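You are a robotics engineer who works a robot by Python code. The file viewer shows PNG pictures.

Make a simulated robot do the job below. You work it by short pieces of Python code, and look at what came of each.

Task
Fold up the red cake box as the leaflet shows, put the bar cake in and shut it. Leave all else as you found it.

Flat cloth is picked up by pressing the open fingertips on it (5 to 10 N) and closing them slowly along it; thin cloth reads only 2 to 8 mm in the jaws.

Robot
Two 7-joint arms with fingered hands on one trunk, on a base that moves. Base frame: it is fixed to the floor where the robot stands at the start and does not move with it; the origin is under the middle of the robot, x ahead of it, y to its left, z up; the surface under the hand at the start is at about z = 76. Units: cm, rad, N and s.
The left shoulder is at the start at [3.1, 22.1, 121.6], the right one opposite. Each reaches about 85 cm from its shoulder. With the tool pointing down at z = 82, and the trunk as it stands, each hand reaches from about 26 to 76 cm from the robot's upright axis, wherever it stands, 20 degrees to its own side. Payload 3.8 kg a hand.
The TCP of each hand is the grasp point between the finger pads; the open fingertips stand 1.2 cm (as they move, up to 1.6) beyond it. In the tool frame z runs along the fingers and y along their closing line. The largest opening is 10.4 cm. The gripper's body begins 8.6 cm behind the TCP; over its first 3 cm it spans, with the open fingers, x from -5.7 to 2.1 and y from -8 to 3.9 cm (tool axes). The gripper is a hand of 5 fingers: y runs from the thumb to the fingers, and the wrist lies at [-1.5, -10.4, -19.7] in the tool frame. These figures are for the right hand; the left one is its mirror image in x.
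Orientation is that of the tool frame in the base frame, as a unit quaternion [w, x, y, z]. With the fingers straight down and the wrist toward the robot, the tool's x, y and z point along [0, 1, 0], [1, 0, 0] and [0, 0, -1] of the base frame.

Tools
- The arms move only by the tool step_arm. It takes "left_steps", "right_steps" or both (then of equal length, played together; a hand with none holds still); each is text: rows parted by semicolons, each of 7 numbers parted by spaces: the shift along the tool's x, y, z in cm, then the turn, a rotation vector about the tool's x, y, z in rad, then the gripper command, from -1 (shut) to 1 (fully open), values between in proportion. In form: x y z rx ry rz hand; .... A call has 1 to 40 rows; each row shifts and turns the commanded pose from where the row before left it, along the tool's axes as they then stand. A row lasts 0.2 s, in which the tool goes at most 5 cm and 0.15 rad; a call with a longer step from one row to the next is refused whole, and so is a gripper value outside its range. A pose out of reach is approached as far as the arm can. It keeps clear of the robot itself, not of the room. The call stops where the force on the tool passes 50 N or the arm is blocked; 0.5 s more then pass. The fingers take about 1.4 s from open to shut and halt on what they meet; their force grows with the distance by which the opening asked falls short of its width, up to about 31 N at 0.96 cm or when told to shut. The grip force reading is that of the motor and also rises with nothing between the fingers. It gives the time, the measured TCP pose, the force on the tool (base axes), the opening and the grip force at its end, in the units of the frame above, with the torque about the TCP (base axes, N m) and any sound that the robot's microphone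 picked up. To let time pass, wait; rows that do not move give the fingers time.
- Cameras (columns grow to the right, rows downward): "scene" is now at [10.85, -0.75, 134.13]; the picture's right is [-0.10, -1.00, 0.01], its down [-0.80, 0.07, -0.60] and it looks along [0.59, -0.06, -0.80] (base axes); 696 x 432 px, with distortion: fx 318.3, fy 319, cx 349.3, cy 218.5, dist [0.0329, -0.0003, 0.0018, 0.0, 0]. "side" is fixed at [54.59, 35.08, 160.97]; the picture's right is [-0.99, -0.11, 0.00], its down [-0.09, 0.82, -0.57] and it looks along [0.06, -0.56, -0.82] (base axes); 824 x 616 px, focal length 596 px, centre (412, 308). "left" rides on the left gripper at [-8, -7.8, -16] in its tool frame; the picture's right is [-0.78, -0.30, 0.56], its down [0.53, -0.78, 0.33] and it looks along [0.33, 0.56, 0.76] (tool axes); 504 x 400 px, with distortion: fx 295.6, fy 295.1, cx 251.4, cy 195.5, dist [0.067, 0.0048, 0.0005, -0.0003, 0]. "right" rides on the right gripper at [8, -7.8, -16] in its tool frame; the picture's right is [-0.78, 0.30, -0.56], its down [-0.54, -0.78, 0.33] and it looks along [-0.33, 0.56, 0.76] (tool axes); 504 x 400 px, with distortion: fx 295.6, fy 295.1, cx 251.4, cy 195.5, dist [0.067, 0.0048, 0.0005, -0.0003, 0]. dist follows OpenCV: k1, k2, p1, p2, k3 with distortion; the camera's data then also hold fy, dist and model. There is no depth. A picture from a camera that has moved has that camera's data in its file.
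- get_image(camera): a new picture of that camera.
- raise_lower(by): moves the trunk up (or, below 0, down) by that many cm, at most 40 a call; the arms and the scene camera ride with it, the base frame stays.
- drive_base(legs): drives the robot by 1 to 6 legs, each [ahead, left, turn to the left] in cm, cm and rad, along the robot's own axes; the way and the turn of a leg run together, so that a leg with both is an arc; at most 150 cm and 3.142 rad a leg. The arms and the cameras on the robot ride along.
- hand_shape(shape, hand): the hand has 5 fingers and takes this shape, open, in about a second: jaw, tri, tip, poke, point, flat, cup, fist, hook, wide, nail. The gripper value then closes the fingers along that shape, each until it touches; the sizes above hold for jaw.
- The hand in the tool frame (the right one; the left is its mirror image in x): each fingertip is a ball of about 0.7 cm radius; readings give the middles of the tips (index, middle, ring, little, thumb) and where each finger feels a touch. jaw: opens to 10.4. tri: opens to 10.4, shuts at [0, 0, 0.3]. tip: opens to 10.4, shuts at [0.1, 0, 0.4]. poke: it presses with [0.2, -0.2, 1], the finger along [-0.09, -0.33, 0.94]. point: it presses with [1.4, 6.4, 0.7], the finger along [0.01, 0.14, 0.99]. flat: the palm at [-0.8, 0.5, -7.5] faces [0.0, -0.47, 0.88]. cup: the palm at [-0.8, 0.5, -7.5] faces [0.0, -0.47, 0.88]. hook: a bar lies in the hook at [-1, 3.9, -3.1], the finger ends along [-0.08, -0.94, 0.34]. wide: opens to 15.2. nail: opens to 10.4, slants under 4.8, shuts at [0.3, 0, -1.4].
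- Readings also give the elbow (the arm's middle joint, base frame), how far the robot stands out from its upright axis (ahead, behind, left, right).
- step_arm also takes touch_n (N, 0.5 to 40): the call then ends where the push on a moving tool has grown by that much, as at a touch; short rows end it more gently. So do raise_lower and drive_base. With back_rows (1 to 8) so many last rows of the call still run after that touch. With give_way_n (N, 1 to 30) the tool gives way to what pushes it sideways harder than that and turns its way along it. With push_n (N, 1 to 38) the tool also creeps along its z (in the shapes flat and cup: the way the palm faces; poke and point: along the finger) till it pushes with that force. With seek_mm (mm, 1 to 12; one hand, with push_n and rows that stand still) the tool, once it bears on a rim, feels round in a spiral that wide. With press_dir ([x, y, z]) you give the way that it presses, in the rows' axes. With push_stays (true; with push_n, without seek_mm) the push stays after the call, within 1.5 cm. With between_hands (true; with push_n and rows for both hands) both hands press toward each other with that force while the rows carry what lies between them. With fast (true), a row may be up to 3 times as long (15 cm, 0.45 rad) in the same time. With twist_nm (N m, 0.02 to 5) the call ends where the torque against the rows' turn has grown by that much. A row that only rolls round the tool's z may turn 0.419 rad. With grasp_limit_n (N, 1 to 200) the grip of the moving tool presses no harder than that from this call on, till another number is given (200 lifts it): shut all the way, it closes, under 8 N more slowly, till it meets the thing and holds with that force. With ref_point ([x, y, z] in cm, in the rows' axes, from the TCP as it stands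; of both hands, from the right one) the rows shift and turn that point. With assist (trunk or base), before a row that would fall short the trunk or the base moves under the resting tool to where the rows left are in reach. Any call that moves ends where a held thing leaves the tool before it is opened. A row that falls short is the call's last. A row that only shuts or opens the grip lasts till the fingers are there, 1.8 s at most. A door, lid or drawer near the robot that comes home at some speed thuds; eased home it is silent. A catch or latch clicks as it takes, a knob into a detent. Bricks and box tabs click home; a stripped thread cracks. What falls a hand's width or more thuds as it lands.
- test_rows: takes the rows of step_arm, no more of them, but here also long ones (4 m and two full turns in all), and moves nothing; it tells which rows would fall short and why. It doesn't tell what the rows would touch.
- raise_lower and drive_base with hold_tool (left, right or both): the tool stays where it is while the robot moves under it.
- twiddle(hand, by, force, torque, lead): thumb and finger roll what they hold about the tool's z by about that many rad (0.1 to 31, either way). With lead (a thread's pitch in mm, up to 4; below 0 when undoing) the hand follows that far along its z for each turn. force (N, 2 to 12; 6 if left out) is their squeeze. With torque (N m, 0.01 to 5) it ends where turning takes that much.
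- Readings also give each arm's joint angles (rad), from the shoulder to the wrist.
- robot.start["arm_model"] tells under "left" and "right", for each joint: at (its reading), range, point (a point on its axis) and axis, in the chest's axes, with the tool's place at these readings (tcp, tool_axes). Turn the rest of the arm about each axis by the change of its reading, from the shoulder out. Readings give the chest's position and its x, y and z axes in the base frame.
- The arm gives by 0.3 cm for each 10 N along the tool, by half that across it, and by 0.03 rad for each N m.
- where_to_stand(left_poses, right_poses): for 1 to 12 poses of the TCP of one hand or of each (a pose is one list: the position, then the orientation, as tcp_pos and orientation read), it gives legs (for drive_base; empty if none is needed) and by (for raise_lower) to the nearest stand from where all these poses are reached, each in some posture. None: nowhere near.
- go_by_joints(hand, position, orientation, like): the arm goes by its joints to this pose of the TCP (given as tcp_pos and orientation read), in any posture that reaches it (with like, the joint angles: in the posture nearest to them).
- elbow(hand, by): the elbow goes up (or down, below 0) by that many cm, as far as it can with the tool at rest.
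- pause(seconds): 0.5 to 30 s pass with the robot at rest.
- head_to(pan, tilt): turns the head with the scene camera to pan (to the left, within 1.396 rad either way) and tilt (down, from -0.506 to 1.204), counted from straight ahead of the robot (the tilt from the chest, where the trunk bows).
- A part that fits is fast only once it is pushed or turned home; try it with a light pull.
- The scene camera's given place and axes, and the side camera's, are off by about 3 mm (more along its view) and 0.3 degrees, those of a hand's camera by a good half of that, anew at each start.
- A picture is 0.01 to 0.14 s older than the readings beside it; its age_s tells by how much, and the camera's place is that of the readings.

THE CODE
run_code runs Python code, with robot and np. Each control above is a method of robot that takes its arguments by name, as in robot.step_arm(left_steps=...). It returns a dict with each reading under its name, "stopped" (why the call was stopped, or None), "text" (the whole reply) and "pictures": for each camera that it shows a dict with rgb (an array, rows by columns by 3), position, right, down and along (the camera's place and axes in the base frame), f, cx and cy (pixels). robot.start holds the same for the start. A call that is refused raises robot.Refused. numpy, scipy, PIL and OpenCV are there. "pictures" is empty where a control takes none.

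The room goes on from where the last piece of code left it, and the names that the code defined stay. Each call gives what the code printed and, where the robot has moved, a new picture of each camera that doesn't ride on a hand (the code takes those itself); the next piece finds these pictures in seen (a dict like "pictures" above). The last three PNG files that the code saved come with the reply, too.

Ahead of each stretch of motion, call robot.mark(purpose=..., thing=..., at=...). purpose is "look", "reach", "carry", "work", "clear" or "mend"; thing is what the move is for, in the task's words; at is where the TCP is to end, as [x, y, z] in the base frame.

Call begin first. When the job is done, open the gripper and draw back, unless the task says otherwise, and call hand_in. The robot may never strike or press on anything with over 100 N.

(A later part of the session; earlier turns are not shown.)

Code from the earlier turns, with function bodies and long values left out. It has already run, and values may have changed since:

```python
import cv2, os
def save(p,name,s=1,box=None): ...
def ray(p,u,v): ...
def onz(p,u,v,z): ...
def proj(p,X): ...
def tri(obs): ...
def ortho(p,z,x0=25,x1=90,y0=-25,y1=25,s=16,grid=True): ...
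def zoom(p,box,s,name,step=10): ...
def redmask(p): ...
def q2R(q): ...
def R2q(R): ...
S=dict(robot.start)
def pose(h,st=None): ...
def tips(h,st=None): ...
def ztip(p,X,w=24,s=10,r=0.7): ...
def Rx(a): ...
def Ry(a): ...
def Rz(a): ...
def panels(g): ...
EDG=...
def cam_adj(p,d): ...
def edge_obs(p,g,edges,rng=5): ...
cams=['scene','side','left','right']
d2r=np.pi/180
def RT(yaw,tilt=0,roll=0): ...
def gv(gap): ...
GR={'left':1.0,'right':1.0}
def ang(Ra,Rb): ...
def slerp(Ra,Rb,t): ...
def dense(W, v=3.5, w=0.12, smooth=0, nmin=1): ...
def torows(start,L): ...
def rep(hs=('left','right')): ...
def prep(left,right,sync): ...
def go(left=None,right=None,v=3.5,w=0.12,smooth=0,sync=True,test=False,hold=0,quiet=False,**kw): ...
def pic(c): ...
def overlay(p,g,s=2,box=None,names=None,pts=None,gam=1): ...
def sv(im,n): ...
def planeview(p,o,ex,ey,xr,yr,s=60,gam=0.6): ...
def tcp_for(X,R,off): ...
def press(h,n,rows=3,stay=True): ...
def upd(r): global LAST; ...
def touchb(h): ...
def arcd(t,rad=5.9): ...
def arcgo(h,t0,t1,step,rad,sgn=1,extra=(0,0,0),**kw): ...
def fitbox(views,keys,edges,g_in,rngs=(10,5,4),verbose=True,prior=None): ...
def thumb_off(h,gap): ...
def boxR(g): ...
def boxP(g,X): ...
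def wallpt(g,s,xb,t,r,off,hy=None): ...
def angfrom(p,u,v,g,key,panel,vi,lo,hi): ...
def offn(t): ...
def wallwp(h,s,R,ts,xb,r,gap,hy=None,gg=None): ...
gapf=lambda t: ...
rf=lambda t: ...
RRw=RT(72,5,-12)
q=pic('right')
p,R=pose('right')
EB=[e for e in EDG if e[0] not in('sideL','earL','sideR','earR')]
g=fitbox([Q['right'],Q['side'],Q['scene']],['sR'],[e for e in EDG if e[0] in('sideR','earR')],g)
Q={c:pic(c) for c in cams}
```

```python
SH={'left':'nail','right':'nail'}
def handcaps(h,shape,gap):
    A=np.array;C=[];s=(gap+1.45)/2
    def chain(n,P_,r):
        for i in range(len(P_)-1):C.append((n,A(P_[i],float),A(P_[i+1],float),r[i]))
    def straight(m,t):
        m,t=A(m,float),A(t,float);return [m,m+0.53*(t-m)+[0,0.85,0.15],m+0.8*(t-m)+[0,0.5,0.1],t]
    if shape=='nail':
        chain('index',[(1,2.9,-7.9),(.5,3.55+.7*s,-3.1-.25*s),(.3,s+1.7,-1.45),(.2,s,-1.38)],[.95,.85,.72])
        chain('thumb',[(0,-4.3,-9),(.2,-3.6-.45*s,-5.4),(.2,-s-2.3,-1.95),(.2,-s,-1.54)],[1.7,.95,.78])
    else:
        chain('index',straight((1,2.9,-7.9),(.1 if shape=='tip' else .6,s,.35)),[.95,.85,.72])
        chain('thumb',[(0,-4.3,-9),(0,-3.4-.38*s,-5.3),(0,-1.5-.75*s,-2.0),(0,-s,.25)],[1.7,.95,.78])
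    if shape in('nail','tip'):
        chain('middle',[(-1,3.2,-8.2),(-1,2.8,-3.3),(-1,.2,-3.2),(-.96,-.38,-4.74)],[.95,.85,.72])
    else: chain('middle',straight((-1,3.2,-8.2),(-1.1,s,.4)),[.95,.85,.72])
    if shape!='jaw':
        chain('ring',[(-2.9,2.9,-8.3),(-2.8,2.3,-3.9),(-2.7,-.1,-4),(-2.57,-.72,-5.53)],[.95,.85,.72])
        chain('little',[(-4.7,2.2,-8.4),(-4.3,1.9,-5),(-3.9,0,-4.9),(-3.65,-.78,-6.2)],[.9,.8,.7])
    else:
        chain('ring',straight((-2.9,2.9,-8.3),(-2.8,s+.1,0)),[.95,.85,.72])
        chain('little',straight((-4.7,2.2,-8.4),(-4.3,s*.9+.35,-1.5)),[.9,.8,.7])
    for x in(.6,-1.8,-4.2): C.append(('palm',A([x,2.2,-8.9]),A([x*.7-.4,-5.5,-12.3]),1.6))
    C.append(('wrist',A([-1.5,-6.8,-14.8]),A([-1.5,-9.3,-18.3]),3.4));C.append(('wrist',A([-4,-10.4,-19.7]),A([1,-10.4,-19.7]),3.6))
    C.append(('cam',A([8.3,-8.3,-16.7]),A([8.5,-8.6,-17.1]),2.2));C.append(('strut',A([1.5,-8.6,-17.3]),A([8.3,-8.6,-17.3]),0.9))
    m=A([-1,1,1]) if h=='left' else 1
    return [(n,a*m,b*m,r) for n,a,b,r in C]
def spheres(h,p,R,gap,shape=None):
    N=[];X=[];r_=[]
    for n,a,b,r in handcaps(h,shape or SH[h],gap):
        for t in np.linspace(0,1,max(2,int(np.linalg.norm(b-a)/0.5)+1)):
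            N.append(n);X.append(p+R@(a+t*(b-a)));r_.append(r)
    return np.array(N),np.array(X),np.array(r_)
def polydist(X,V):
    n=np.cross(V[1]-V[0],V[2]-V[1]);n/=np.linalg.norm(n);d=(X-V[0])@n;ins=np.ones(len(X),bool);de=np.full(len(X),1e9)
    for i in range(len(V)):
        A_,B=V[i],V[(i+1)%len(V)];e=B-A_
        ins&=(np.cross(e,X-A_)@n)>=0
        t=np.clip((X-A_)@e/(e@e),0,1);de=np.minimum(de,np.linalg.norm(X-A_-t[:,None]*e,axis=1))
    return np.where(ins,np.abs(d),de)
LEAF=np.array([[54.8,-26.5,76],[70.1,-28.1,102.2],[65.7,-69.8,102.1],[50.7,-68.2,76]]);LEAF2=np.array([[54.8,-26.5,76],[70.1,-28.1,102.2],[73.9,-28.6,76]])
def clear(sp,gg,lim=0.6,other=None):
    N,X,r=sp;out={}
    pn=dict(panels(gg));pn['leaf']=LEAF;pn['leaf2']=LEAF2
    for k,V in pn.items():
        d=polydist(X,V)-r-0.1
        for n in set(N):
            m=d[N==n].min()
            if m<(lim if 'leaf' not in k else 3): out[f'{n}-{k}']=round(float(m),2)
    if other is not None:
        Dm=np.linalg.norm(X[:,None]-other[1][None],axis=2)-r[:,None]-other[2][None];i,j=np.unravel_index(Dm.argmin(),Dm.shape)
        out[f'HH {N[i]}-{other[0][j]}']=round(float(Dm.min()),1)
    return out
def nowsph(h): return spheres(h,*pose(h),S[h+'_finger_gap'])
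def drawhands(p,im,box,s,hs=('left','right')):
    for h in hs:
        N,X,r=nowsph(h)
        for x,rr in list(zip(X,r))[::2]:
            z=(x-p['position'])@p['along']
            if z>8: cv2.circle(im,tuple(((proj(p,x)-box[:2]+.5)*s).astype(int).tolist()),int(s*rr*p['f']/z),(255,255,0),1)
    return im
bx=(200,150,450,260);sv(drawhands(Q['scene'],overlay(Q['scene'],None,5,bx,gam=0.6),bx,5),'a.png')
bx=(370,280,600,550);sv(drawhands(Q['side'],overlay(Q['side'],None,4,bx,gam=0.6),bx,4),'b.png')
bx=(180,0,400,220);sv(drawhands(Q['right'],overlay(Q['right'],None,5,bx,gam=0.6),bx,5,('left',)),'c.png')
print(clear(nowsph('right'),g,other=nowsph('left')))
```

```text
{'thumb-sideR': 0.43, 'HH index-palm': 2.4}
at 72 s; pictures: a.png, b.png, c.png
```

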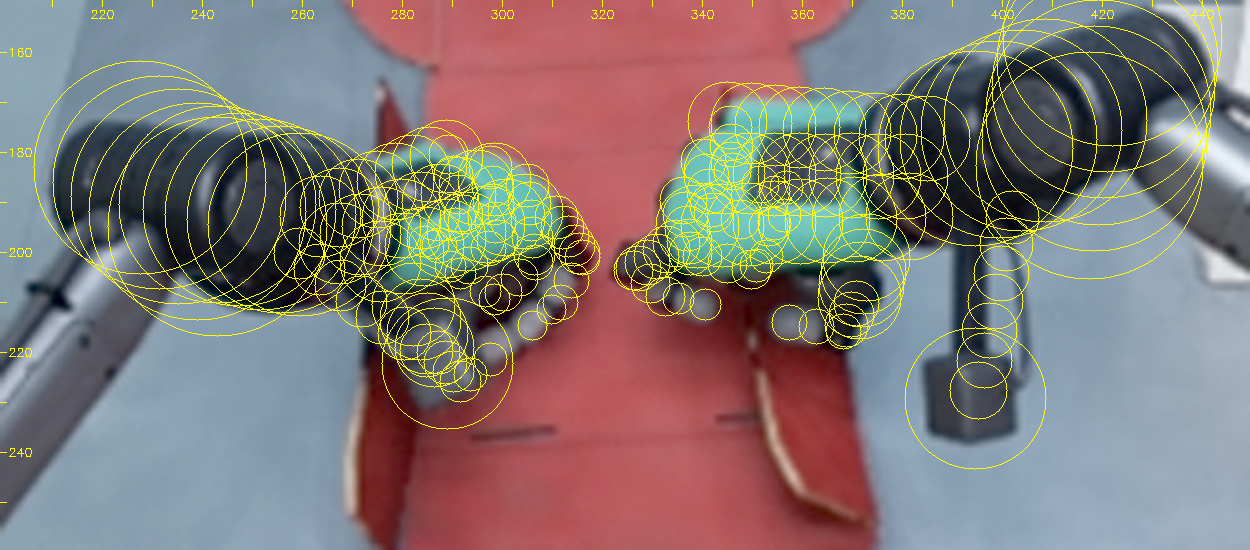

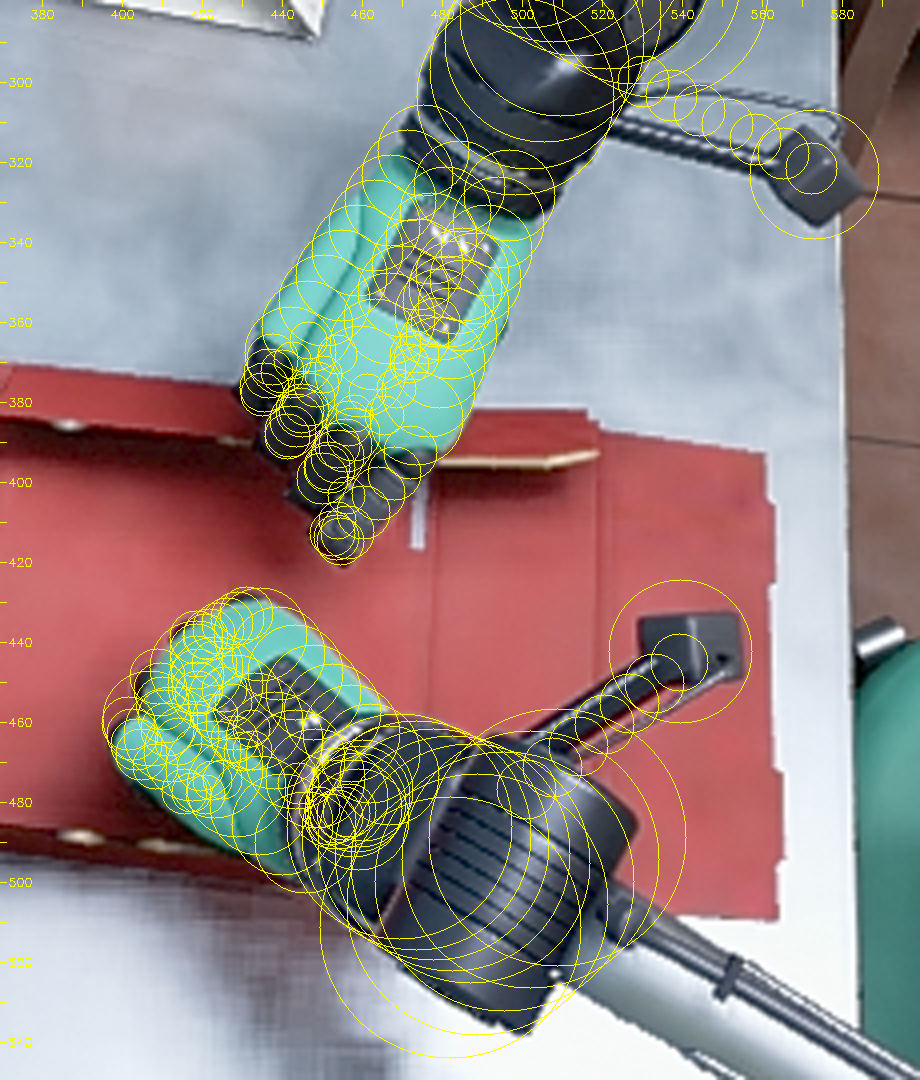

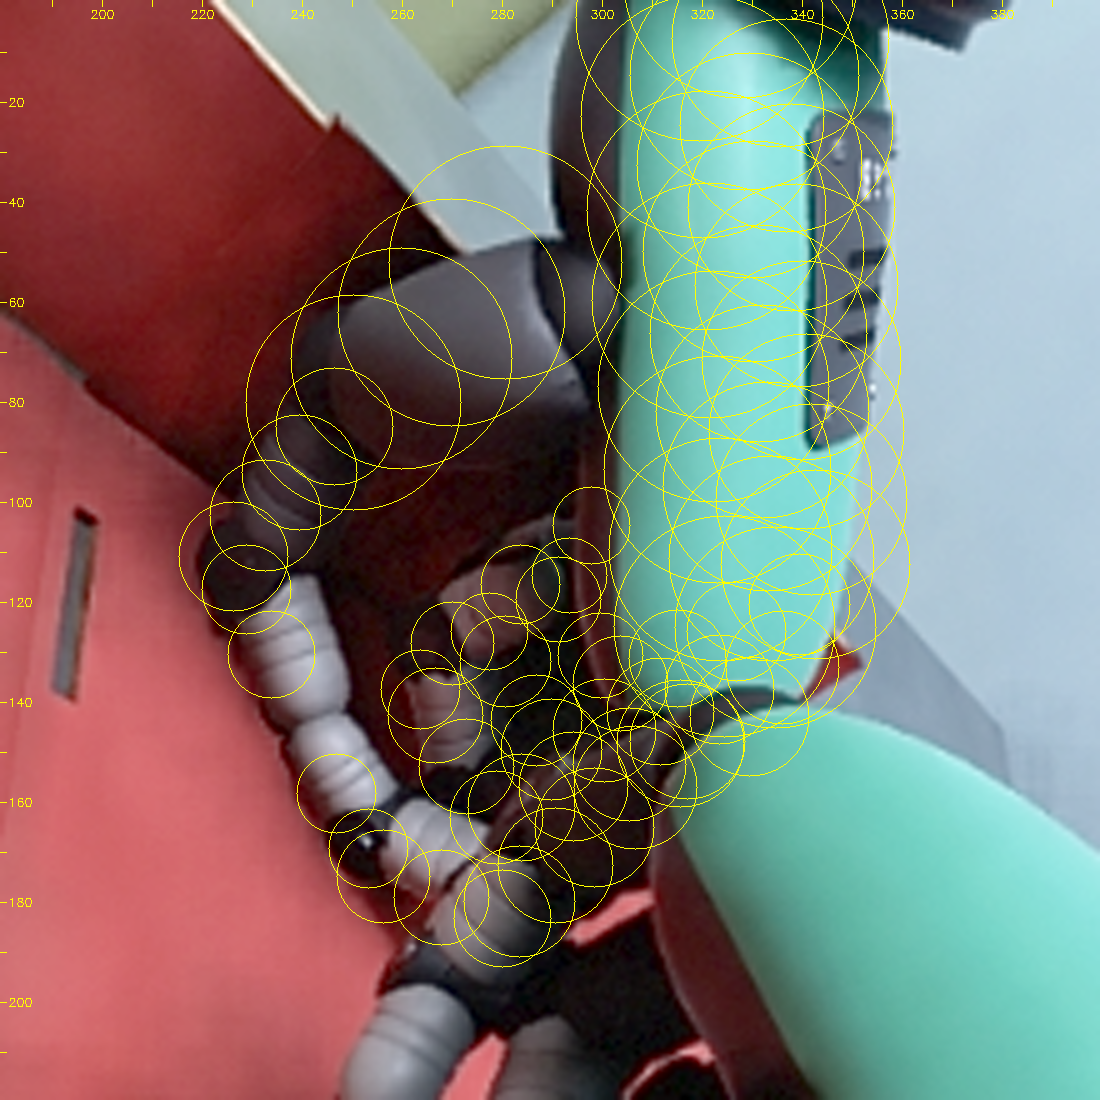

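```python
def earpt(g,s,th,ph,a,h,off):
    th*=d2r;ph*=d2r;X=np.array([1.,0,0]);U=np.array([0,s*np.cos(th),np.sin(th)]);N=np.array([0,-s*np.sin(th),np.cos(th)])
    return boxP(g,np.array([g['xsf'],s*g['w'],76.2])+h*U+a*(-np.cos(ph)*X+np.sin(ph)*N)-off*(np.sin(ph)*X+np.cos(ph)*N))
def tipoff(h,gap,f): # f=0 index, 4 thumb, shape tip
    s=(gap+1.45)/2
    return np.array([0.05 if h=='right' else -0.05,s,0.35]) if f==0 else np.array([0,-s,0.25])
RRe=RT(72,0,-10)
for th,ph,gp in[(82,-6,4.5),(92,15,4.5),(90,45,4.5),(85,75,4.5),(82,105,4.5),(82,130,4),(82,150,2.5)]:
    gg=dict(g);gg['sR']=th*d2r;gg['eR']=max(ph,0)*d2r
    p=tcp_for(earpt(g,-1,th,ph,4.3,4.0,0.85),RRe,tipoff('right',gp,0))
    print(th,ph,p.round(1),clear(spheres('right',p,RRe,gp,'tip'),gg,other=nowsph('left')))
robot.mark(purpose='clear',thing='right side wall of the red cake box',at=[46,-13,84])
wp=wallwp('right',-1,RRw,(125,108,92,80),-6.3,5.0,lambda t:np.interp(t,[80,130],[3.6,2.2]))
wp+=[(tcp_for(wallpt(g,-1,-6.8,72,6.2,1.3),RRw,thumb_off('right',4)),RRw,gv(4)),([48.5,-11,83.6],RRe,gv(4.6)),([44.3,-14.2,84.2],RRe,gv(5))]
r=go(right=wp,v=1.9,smooth=1)
upd(robot.hand_shape(shape='tip',hand='right'));SH['right']='tip';GR['right']=1.0;rep(('right',));print(S['right_fingertips'])
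Q={c:pic(c) for c in cams}
g['sR']=80*d2r
g=fitbox([Q['side'],Q['scene']],['cx','cy','yaw'],EB,g)
g=fitbox([Q['right'],Q['side'],Q['scene']],['sR'],[e for e in EDG if e[0] in('sideR','earR')],g,rngs=(6,4))
sv(overlay(Q['right'],g,2,gam=0.7),'a.png');sv(overlay(Q['scene'],g,6,(230,150,410,305)),'b.png');sv(overlay(Q['side'],g,5,(330,330,570,540)),'c.png')
```

```text
82 -6 [ 43.6 -13.9  80.3] {'index-earR': -0.46, 'HH palm-cam': 13.8}
92 15 [ 43.4 -11.7  80.5] {'index-earR': -0.55, 'HH palm-cam': 11.5}
90 45 [44.1 -9.7 80.6] {'index-earR': -0.28, 'HH palm-cam': 9.6}
85 75 [45.8 -8.5 80.9] {'index-earR': 0.04, 'HH palm-cam': 8.7}
82 105 [48.  -8.3 81.1] {'index-earR': 0.08, 'HH index-palm': 8.2}
82 130 [49.9 -8.6 81. ] {'thumb-sideR': 0.41, 'thumb-earR': 0.47, 'index-earR': 0.07, 'HH index-palm': 7.5}
82 150 [51.3 -8.8 80.9] {'thumb-sideR': -0.05, 'index-earR': 0.06, 'HH index-palm': 7.5}
t 74.7 stopped: None {'left_touch': [[-0.68, 0.49, -1.24], None, None, None, [-0.15, -0.63, -1.29]]}
  left tcp [54.12, 5.7, 75.21] F [1.6, 3.5, 20.6] gap 0.61 6.4 thumb [53.36  6.02 77.04] index [54.09  5.02 77.  ]
  right tcp [44.46, -14.12, 83.99] F [-0.2, 0.4, 0.2] gap 4.94 0.1 thumb [ 43.18 -17.14  85.3 ] index [ 45.13 -11.05  85.24]
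t 75.6 stopped: None {'left_touch': [[-0.7, 0.5, -1.21], None, None, None, [-0.06, -0.63, -1.3]]}
  right tcp [44.42, -14.11, 83.98] F [0.5, 0.0, -1.8] gap 9.58 0.0 thumb [ 42.47 -19.66  83.77] index [46.21 -8.72 83.68]
[[0.01, 5.68, 0.3], [-0.84, -0.45, -4.75], [-2.39, -0.82, -5.59], [-3.67, -0.86, -6.19], [0.18, -5.88, 0.18]]
fit 6.3 [78, 74] {'cx': 57.09, 'cy': 0.5, 'yaw': 0.33}
fit 3.1 [0, 29, 8] {'sR': 79.66}
at 76 s; pictures: scene, side, a.png, b.png, c.png
```

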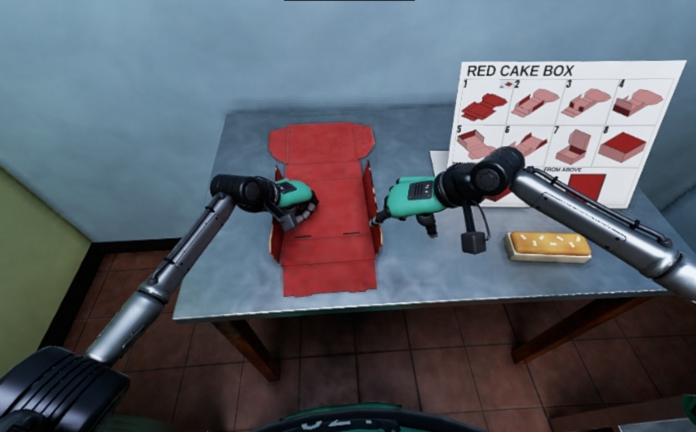

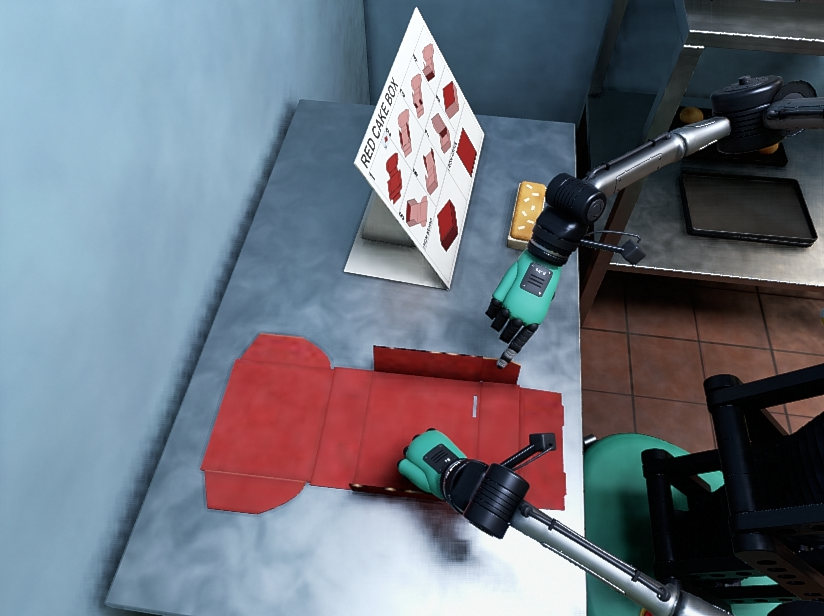

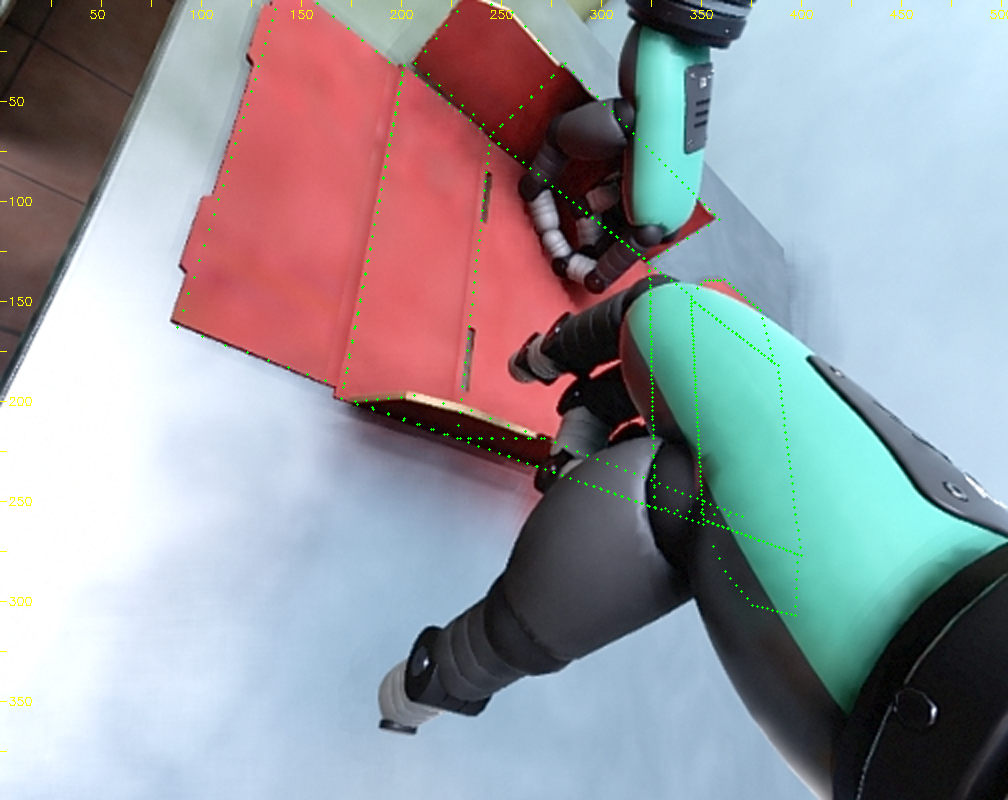

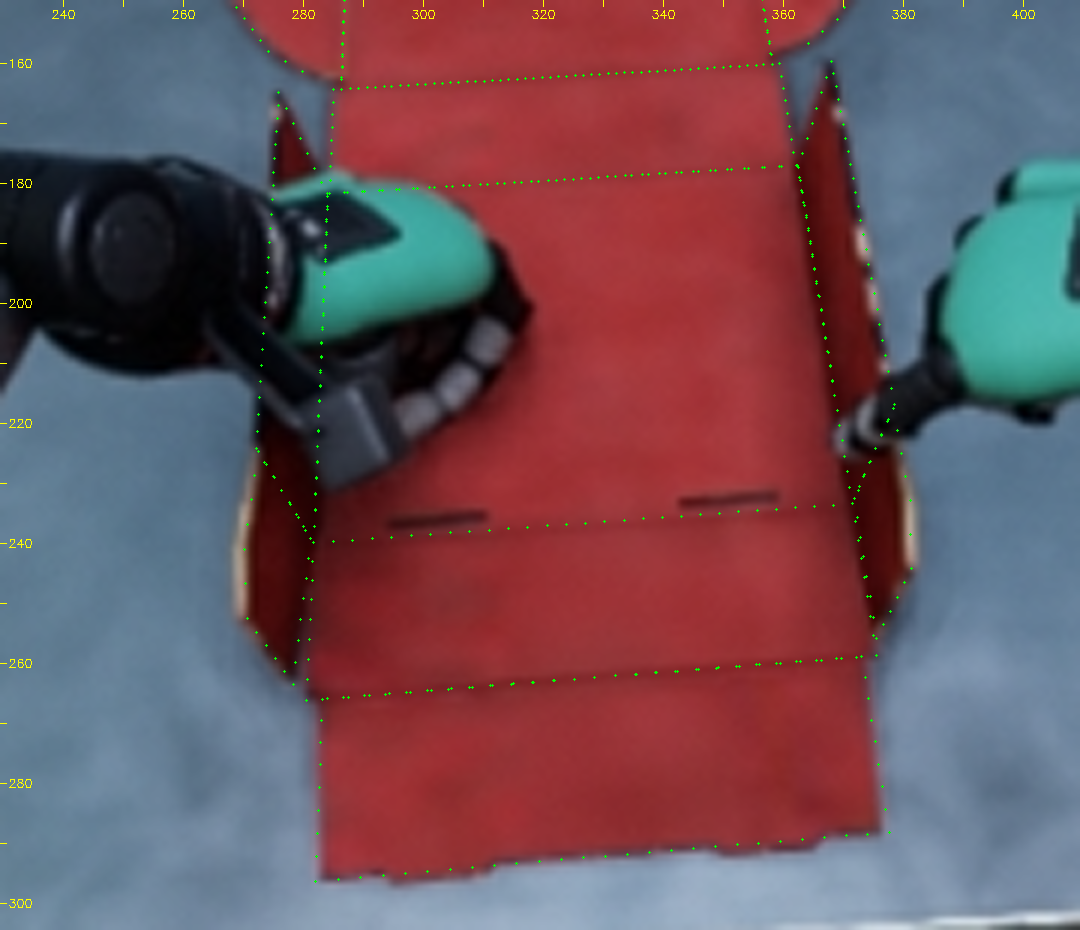

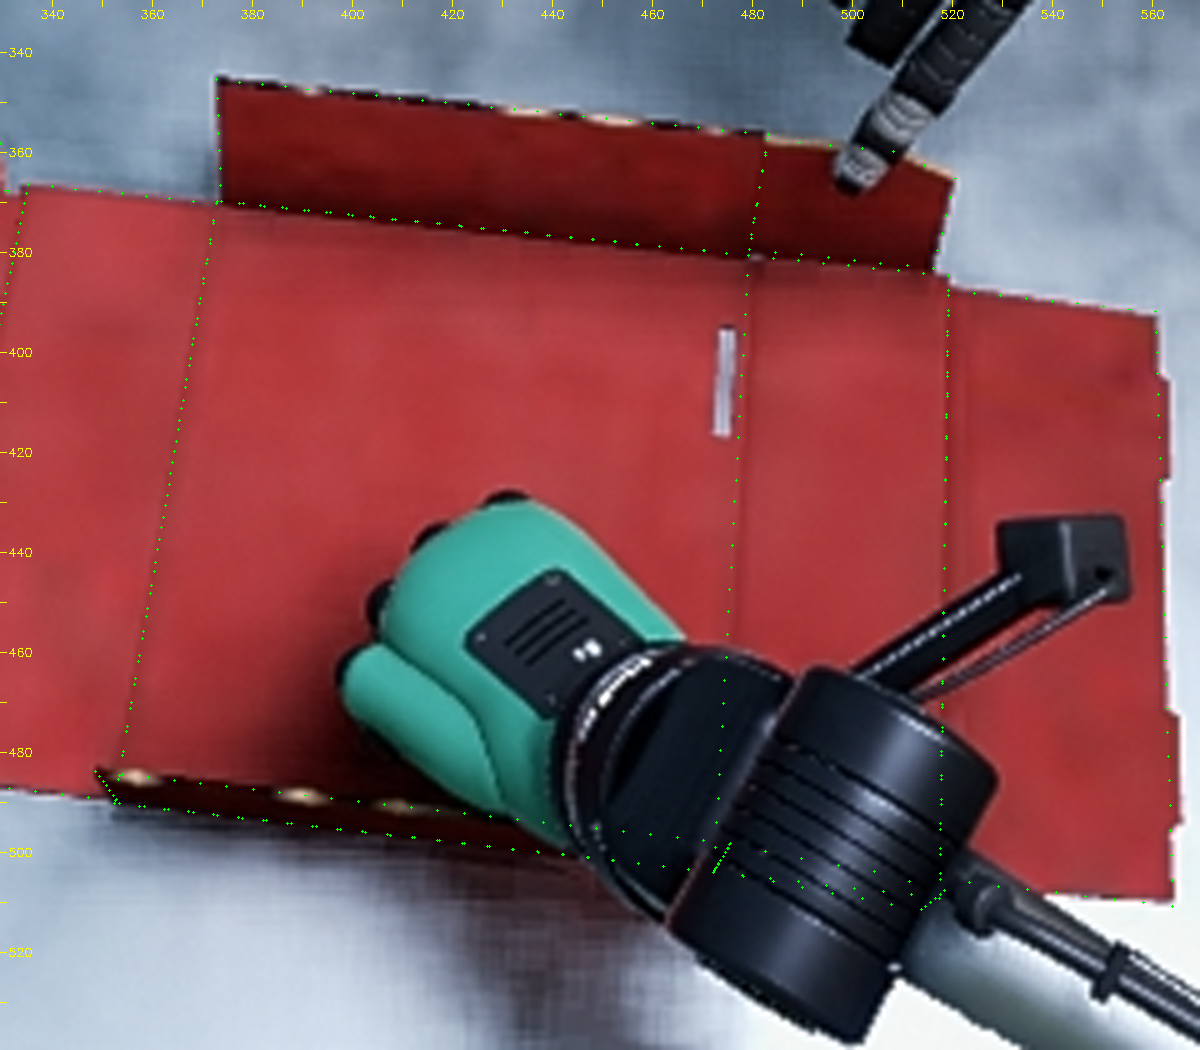

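```python
def earwp(h,s,R,L,a=4.3,hh=4.0):
    return [(tcp_for(earpt(g,s,th,ph,a,hh,0.85),R,tipoff(h,gp,0)),R,gv(gp)) for th,ph,gp in L]
robot.mark(purpose='work',thing='right ear of the red cake box: fold inward',at=[50.2,-9.1,81])
w0=earwp('right',-1,RRe,[(80,-20,5.3)])[0]
wp=[(w0[0]+[0,0,3.6],RRe,gv(5.3)),(w0[0]+[0,0,2.4],),w0]+earwp('right',-1,RRe,[(86,0,5.3),(90,20,5.3),(89,40,5.3),(86,60,5.3),(84,80,5.3),(82,100,5.3),(81,118,5.3),(81,132,5.3)])
r=go(right=wp,v=[0.7,1.2,1.2]+[1.3]*8,hold=1);touchb('right');print(S['right_fingertips'])
Q={c:pic(c) for c in cams}
g['eR']=125*d2r
sv(overlay(Q['right'],g,2,gam=0.7),'a.png');sv(overlay(Q['scene'],g,9,(300,170,420,275),gam=0.7),'b.png');sv(overlay(Q['left'],g,2,gam=0.7),'c.png')
```

```text
t 80.9 stopped: None {'left_touch': [[-0.53, 0.44, -1.29], None, None, None, [0.03, -0.5, -1.32]], 'right_touch': [[0.25, 4.04, 0.54], None, None, None, None]}
  left tcp [53.97, 5.79, 75.29] F [-3.1, 2.3, 21.6] gap 0.58 5.6 thumb [53.35  6.26 77.18] index [53.94  5.11 77.08]
  right tcp [49.75, -9.46, 81.22] F [-0.2, -0.7, 1.0] gap 5.39 0.0 thumb [ 48.78 -12.68  80.92] index [50.95 -6.25 80.83]
   touch right 0 base [50.89 -5.58 80.64] rel tip (tool) [0.3  0.62 0.14]
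[[-0.05, 3.42, 0.4], [-0.84, -0.45, -4.75], [-2.5, -0.68, -5.48], [-3.7, -0.82, -6.23], [-0.05, -3.36, 0.31]]
at 81 s; pictures: scene, side, a.png, b.png, c.png
```

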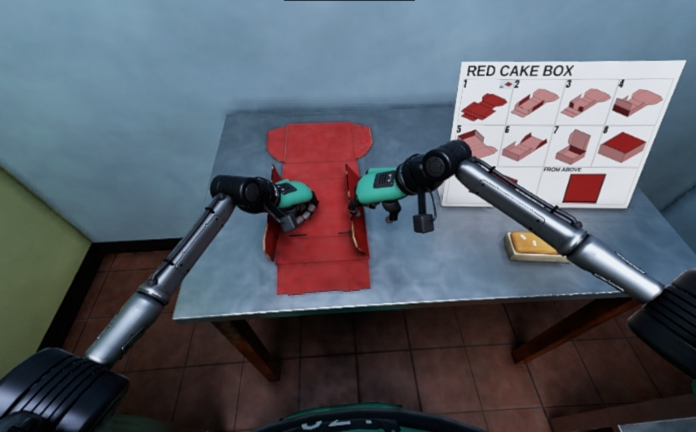

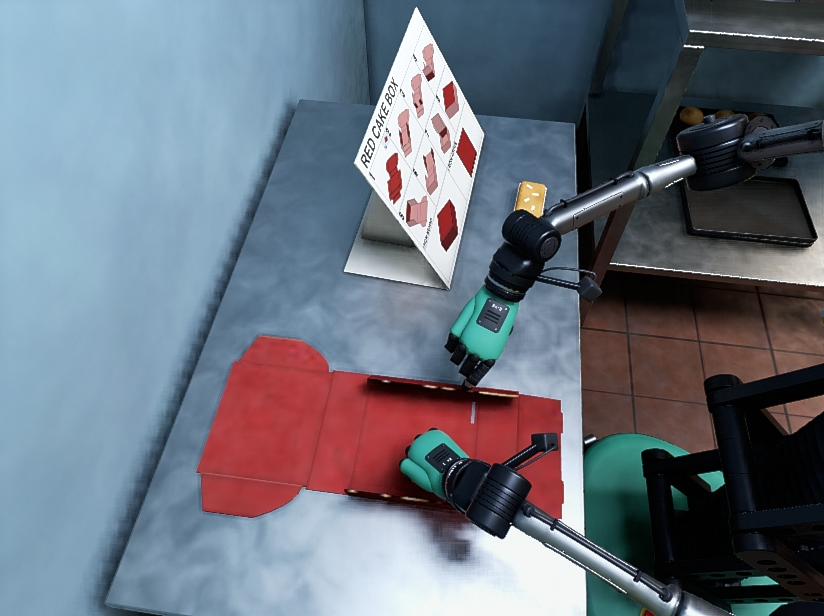

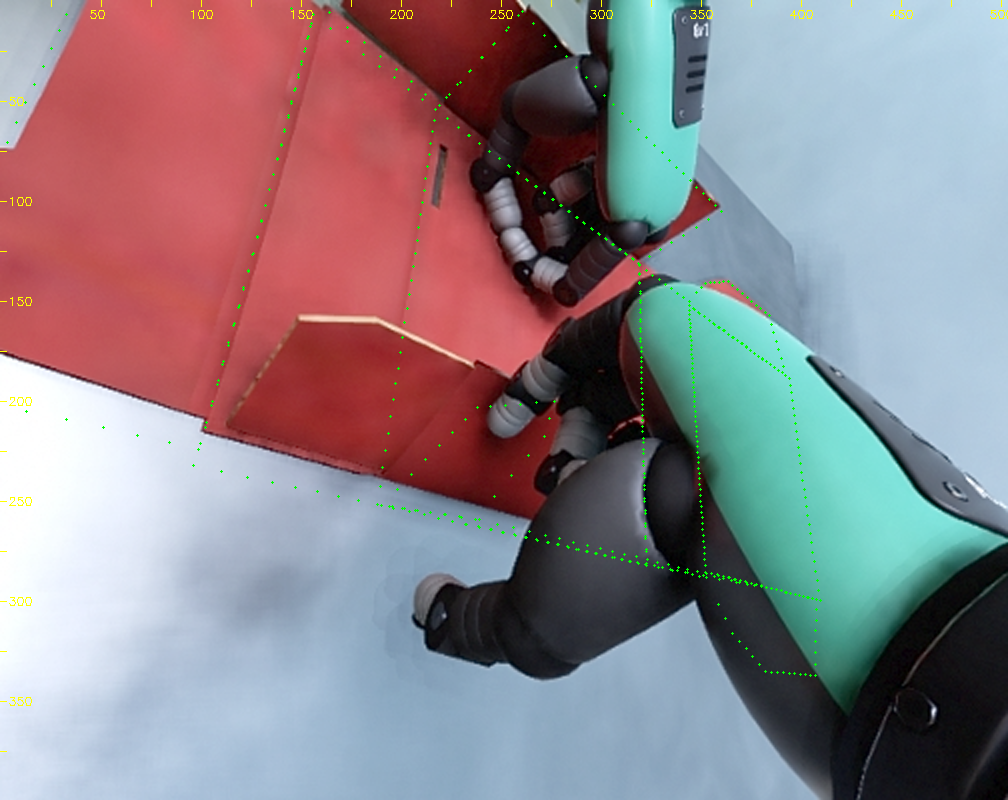

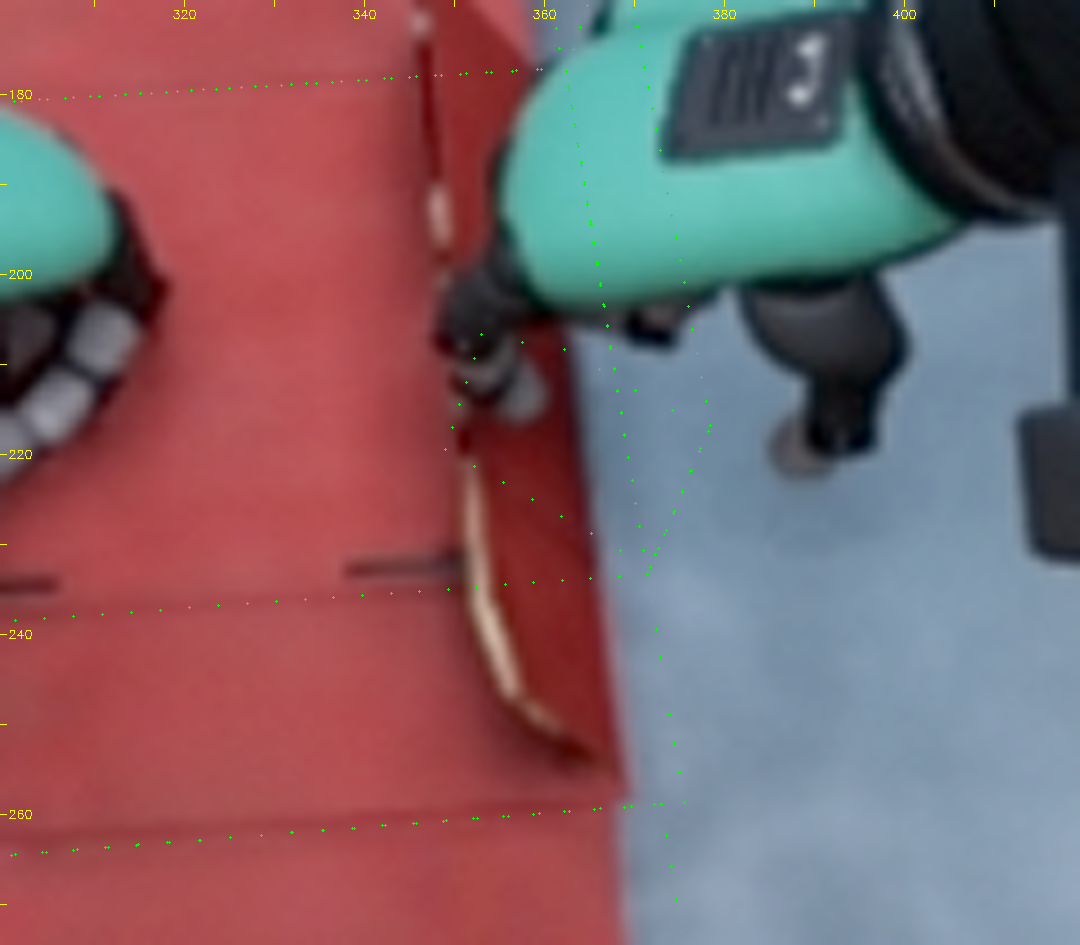

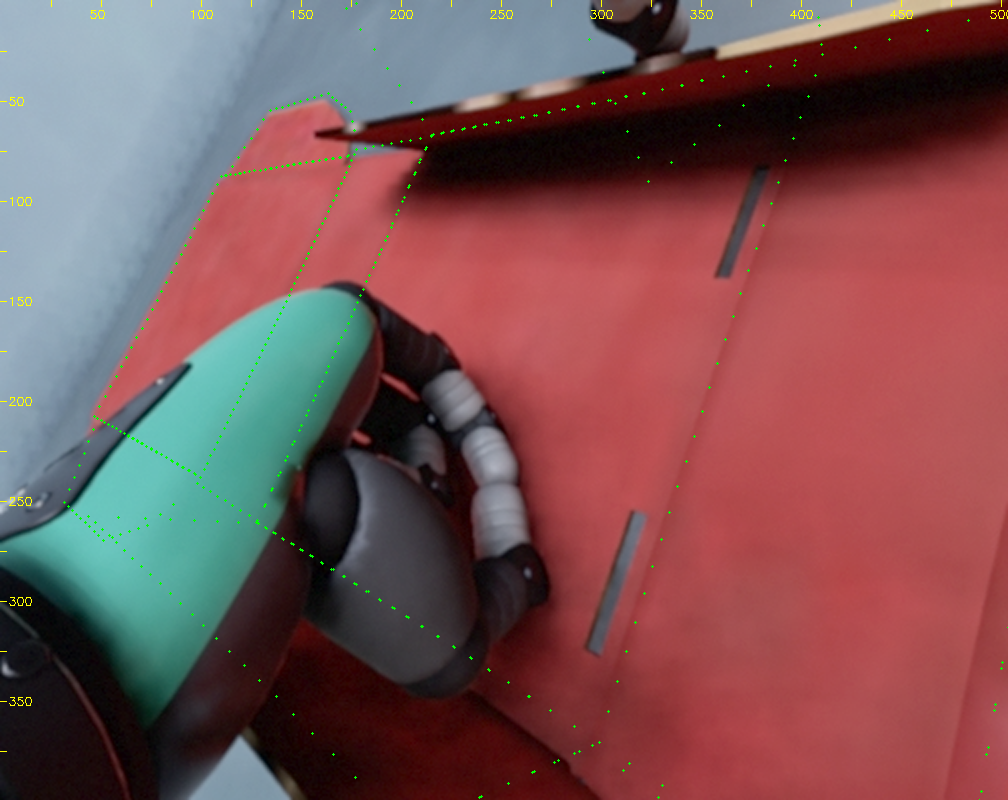

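```python
g['eR']=0;g['sR']=80*d2r
g=fitbox([Q['side'],Q['scene']],['cx','cy','yaw'],EB,g,rngs=(16,8,4))
def thumbwp(h,s,R,L,a=4.6,hh=1.7,gap=10.4):
    return [(tcp_for(earpt(g,s,th,ph,a,hh,0.85),R,tipoff(h,gap,4)),R,gv(gap)) for th,ph in L]
RRt=RT(25,38,0)
LE=[(80,-22),(84,0),(85,20),(85,40),(83,60),(82,80),(80,100),(78,118),(76,134),(75,148)]
for (th,ph),w_ in zip(LE,thumbwp('right',-1,RRt,LE)):
    gg=dict(g);gg['sR']=th*d2r;gg['eR']=max(ph,0)*d2r
    print(th,ph,w_[0].round(1),clear(spheres('right',w_[0],RRt,10.4,'tip'),gg,other=nowsph('left')))
pr,Rr=pose('right')
w0=thumbwp('right',-1,RRt,LE[:1])[0]
Rm=slerp(Rr,RRt,0.45)
wp=[(pr+[0,-3,0.8],Rr,gv(5.3)),(pr+[0,-5.3,1.8],slerp(Rr,RRt,0.1),gv(6.5)),(tcp_for([51,-11,85.3],Rm,tipoff('right',10.4,0)),Rm,1.0),(w0[0]+[0,-0.7,1.8],RRt),w0]
def checkpath(h,wp,gg,shape=None,other=None,skip=0,lim=0.6):
    W=prep(wp if h=='left' else None,wp if h=='right' else None,True)
    for i,(p,R,g_) in enumerate(dense(W,1.5)[h]):
        if i<skip: continue
        c=clear(spheres(h,p,R,(g_+1)*5.2,shape),gg,lim,other)
        c={k:v for k,v in c.items() if not k.startswith('HH') or v<2.5}
        if c: print('  row',i,p.round(1),c)
checkpath('right',wp,g,other=nowsph('left'))
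go(right=wp+thumbwp('right',-1,RRt,LE[1:]),v=1.6,test=True);
```

```text
fit 5.2 [70, 78] {'cx': 57.38, 'cy': 1.4, 'yaw': -0.65}
80 -22 [48.9 -9.  81.3] {'HH index-index': 8.7}
84 0 [48.3 -7.3 81.6] {'thumb-earR': -0.02, 'HH index-palm': 7.2}
85 20 [48.3 -5.6 81.8] {'thumb-earR': -0.02, 'HH index-palm': 5.6}
85 40 [48.8 -4.1 81.9] {'thumb-earR': -0.02, 'HH index-palm': 4.0}
83 60 [49.9 -2.9 82.2] {'thumb-earR': -0.03, 'HH index-palm': 2.7}
82 80 [51.3 -2.2 82.3] {'thumb-earR': -0.03, 'HH index-palm': 2.1}
80 100 [52.9 -2.  82.5] {'thumb-earR': -0.03, 'HH index-palm': 2.6}
78 118 [54.3 -2.3 82.6] {'thumb-earR': -0.04, 'HH index-palm': 3.6}
76 134 [55.5 -3.  82.6] {'thumb-earR': -0.04, 'HH index-palm': 4.7}
75 148 [56.4 -3.7 82.5] {'thumb-earR': -0.05, 'HH index-palm': 5.7}
  row 1 [ 49.8 -11.5  81.8] {'index-sideR': 0.05}
  row 2 [ 49.8 -12.5  82. ] {'index-sideR': -0.75}
  row 3 [ 49.8 -13.6  82.5] {'index-sideR': 0.07}
28 rows: every row is in reach
right fingertips at the last pose, as now bent (base frame): [[58.9, -2.4, 84.1], [53.8, -5.8, 85.9], [53.8, -7.6, 86.3], [53.9, -8.9, 86.8], [54.0, -4.7, 80.1]]
at 81 s; pictures: scene, side
```

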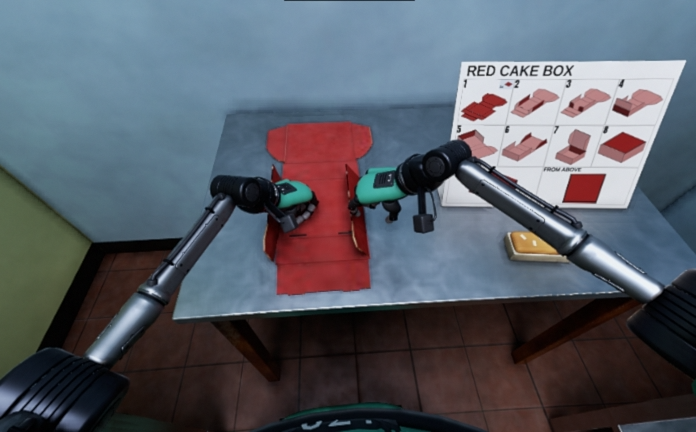

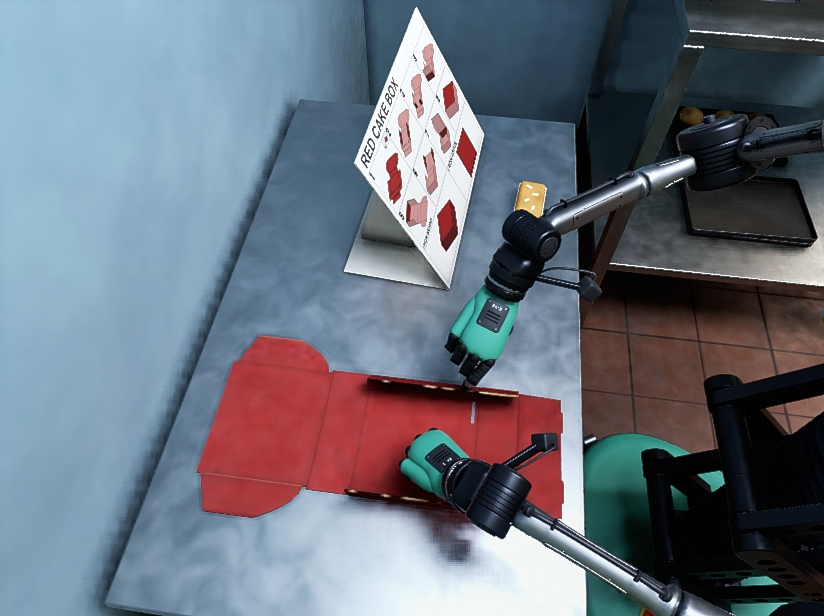

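```python
robot.mark(purpose='mend',thing='right ear of the red cake box: thumb low on its tip',at=list(w0[0].round(1)))
r=go(right=wp,v=1.8,w=0.13,smooth=1,hold=1)
Q={c:pic(c) for c in cams}
g=fitbox([Q['side'],Q['scene']],['cx','cy','yaw'],EB,g)
g=fitbox([Q['right'],Q['side'],Q['scene']],['sR'],[e for e in EDG if e[0] in('sideR',)],g,rngs=(6,4))
sv(overlay(Q['right'],g,2,gam=0.7),'a.png')
robot.mark(purpose='work',thing='right ear of the red cake box: fold inward',at=[49.9,-2.9,82.2])
r=go(right=thumbwp('right',-1,RRt,[(82,-8),(84,5),(85,20),(85,35),(84,48),(83,60)]),v=1.2,hold=1);touchb('right')
Q={c:pic(c) for c in cams}
g['eR']=55*d2r
sv(overlay(Q['right'],g,2,gam=0.7),'b.png');sv(overlay(Q['scene'],g,9,(300,170,420,275),gam=0.7),'c.png')
```

```text
t 84.7 stopped: None {'left_touch': [[-0.64, 0.43, -1.15], None, None, None, [0.04, -0.47, -1.37]]}
  left tcp [53.96, 5.8, 75.29] F [-2.1, 2.7, 22.1] gap 0.59 6.3 thumb [53.34  6.27 77.18] index [53.93  5.12 77.08]
  right tcp [48.9, -8.94, 81.19] F [-0.1, 0.4, -0.5] gap 9.21 0.1 thumb [ 44.89 -10.91  77.39] index [53.08 -6.96 84.6 ]
fit 4.8 [70, 74] {'cx': 57.38, 'cy': 1.4, 'yaw': -0.66}
fit 4.6 [4, 13, 2] {'sR': 81.48}
t 88.6 stopped: None {'left_touch': [[-0.6, 0.37, -1.24], None, None, None, [0.03, -0.53, -1.31]], 'right_touch': [None, None, None, None, [0.23, -5.26, 0.49]]}
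  left tcp [53.97, 5.8, 75.29] F [-2.9, 3.3, 22.6] gap 0.59 5.9 thumb [53.35  6.27 77.18] index [53.94  5.12 77.08]
  right tcp [49.83, -3.03, 82.14] F [-0.3, -0.8, -0.4] gap 8.79 0.0 thumb [45.71 -4.87 78.48] index [54.04 -1.08 85.54]
   touch right 4 base [46.25 -4.45 78.52] rel tip (tool) [0.16 0.55 0.38]
at 90 s; pictures: scene, side, a.png, b.png, c.png
```

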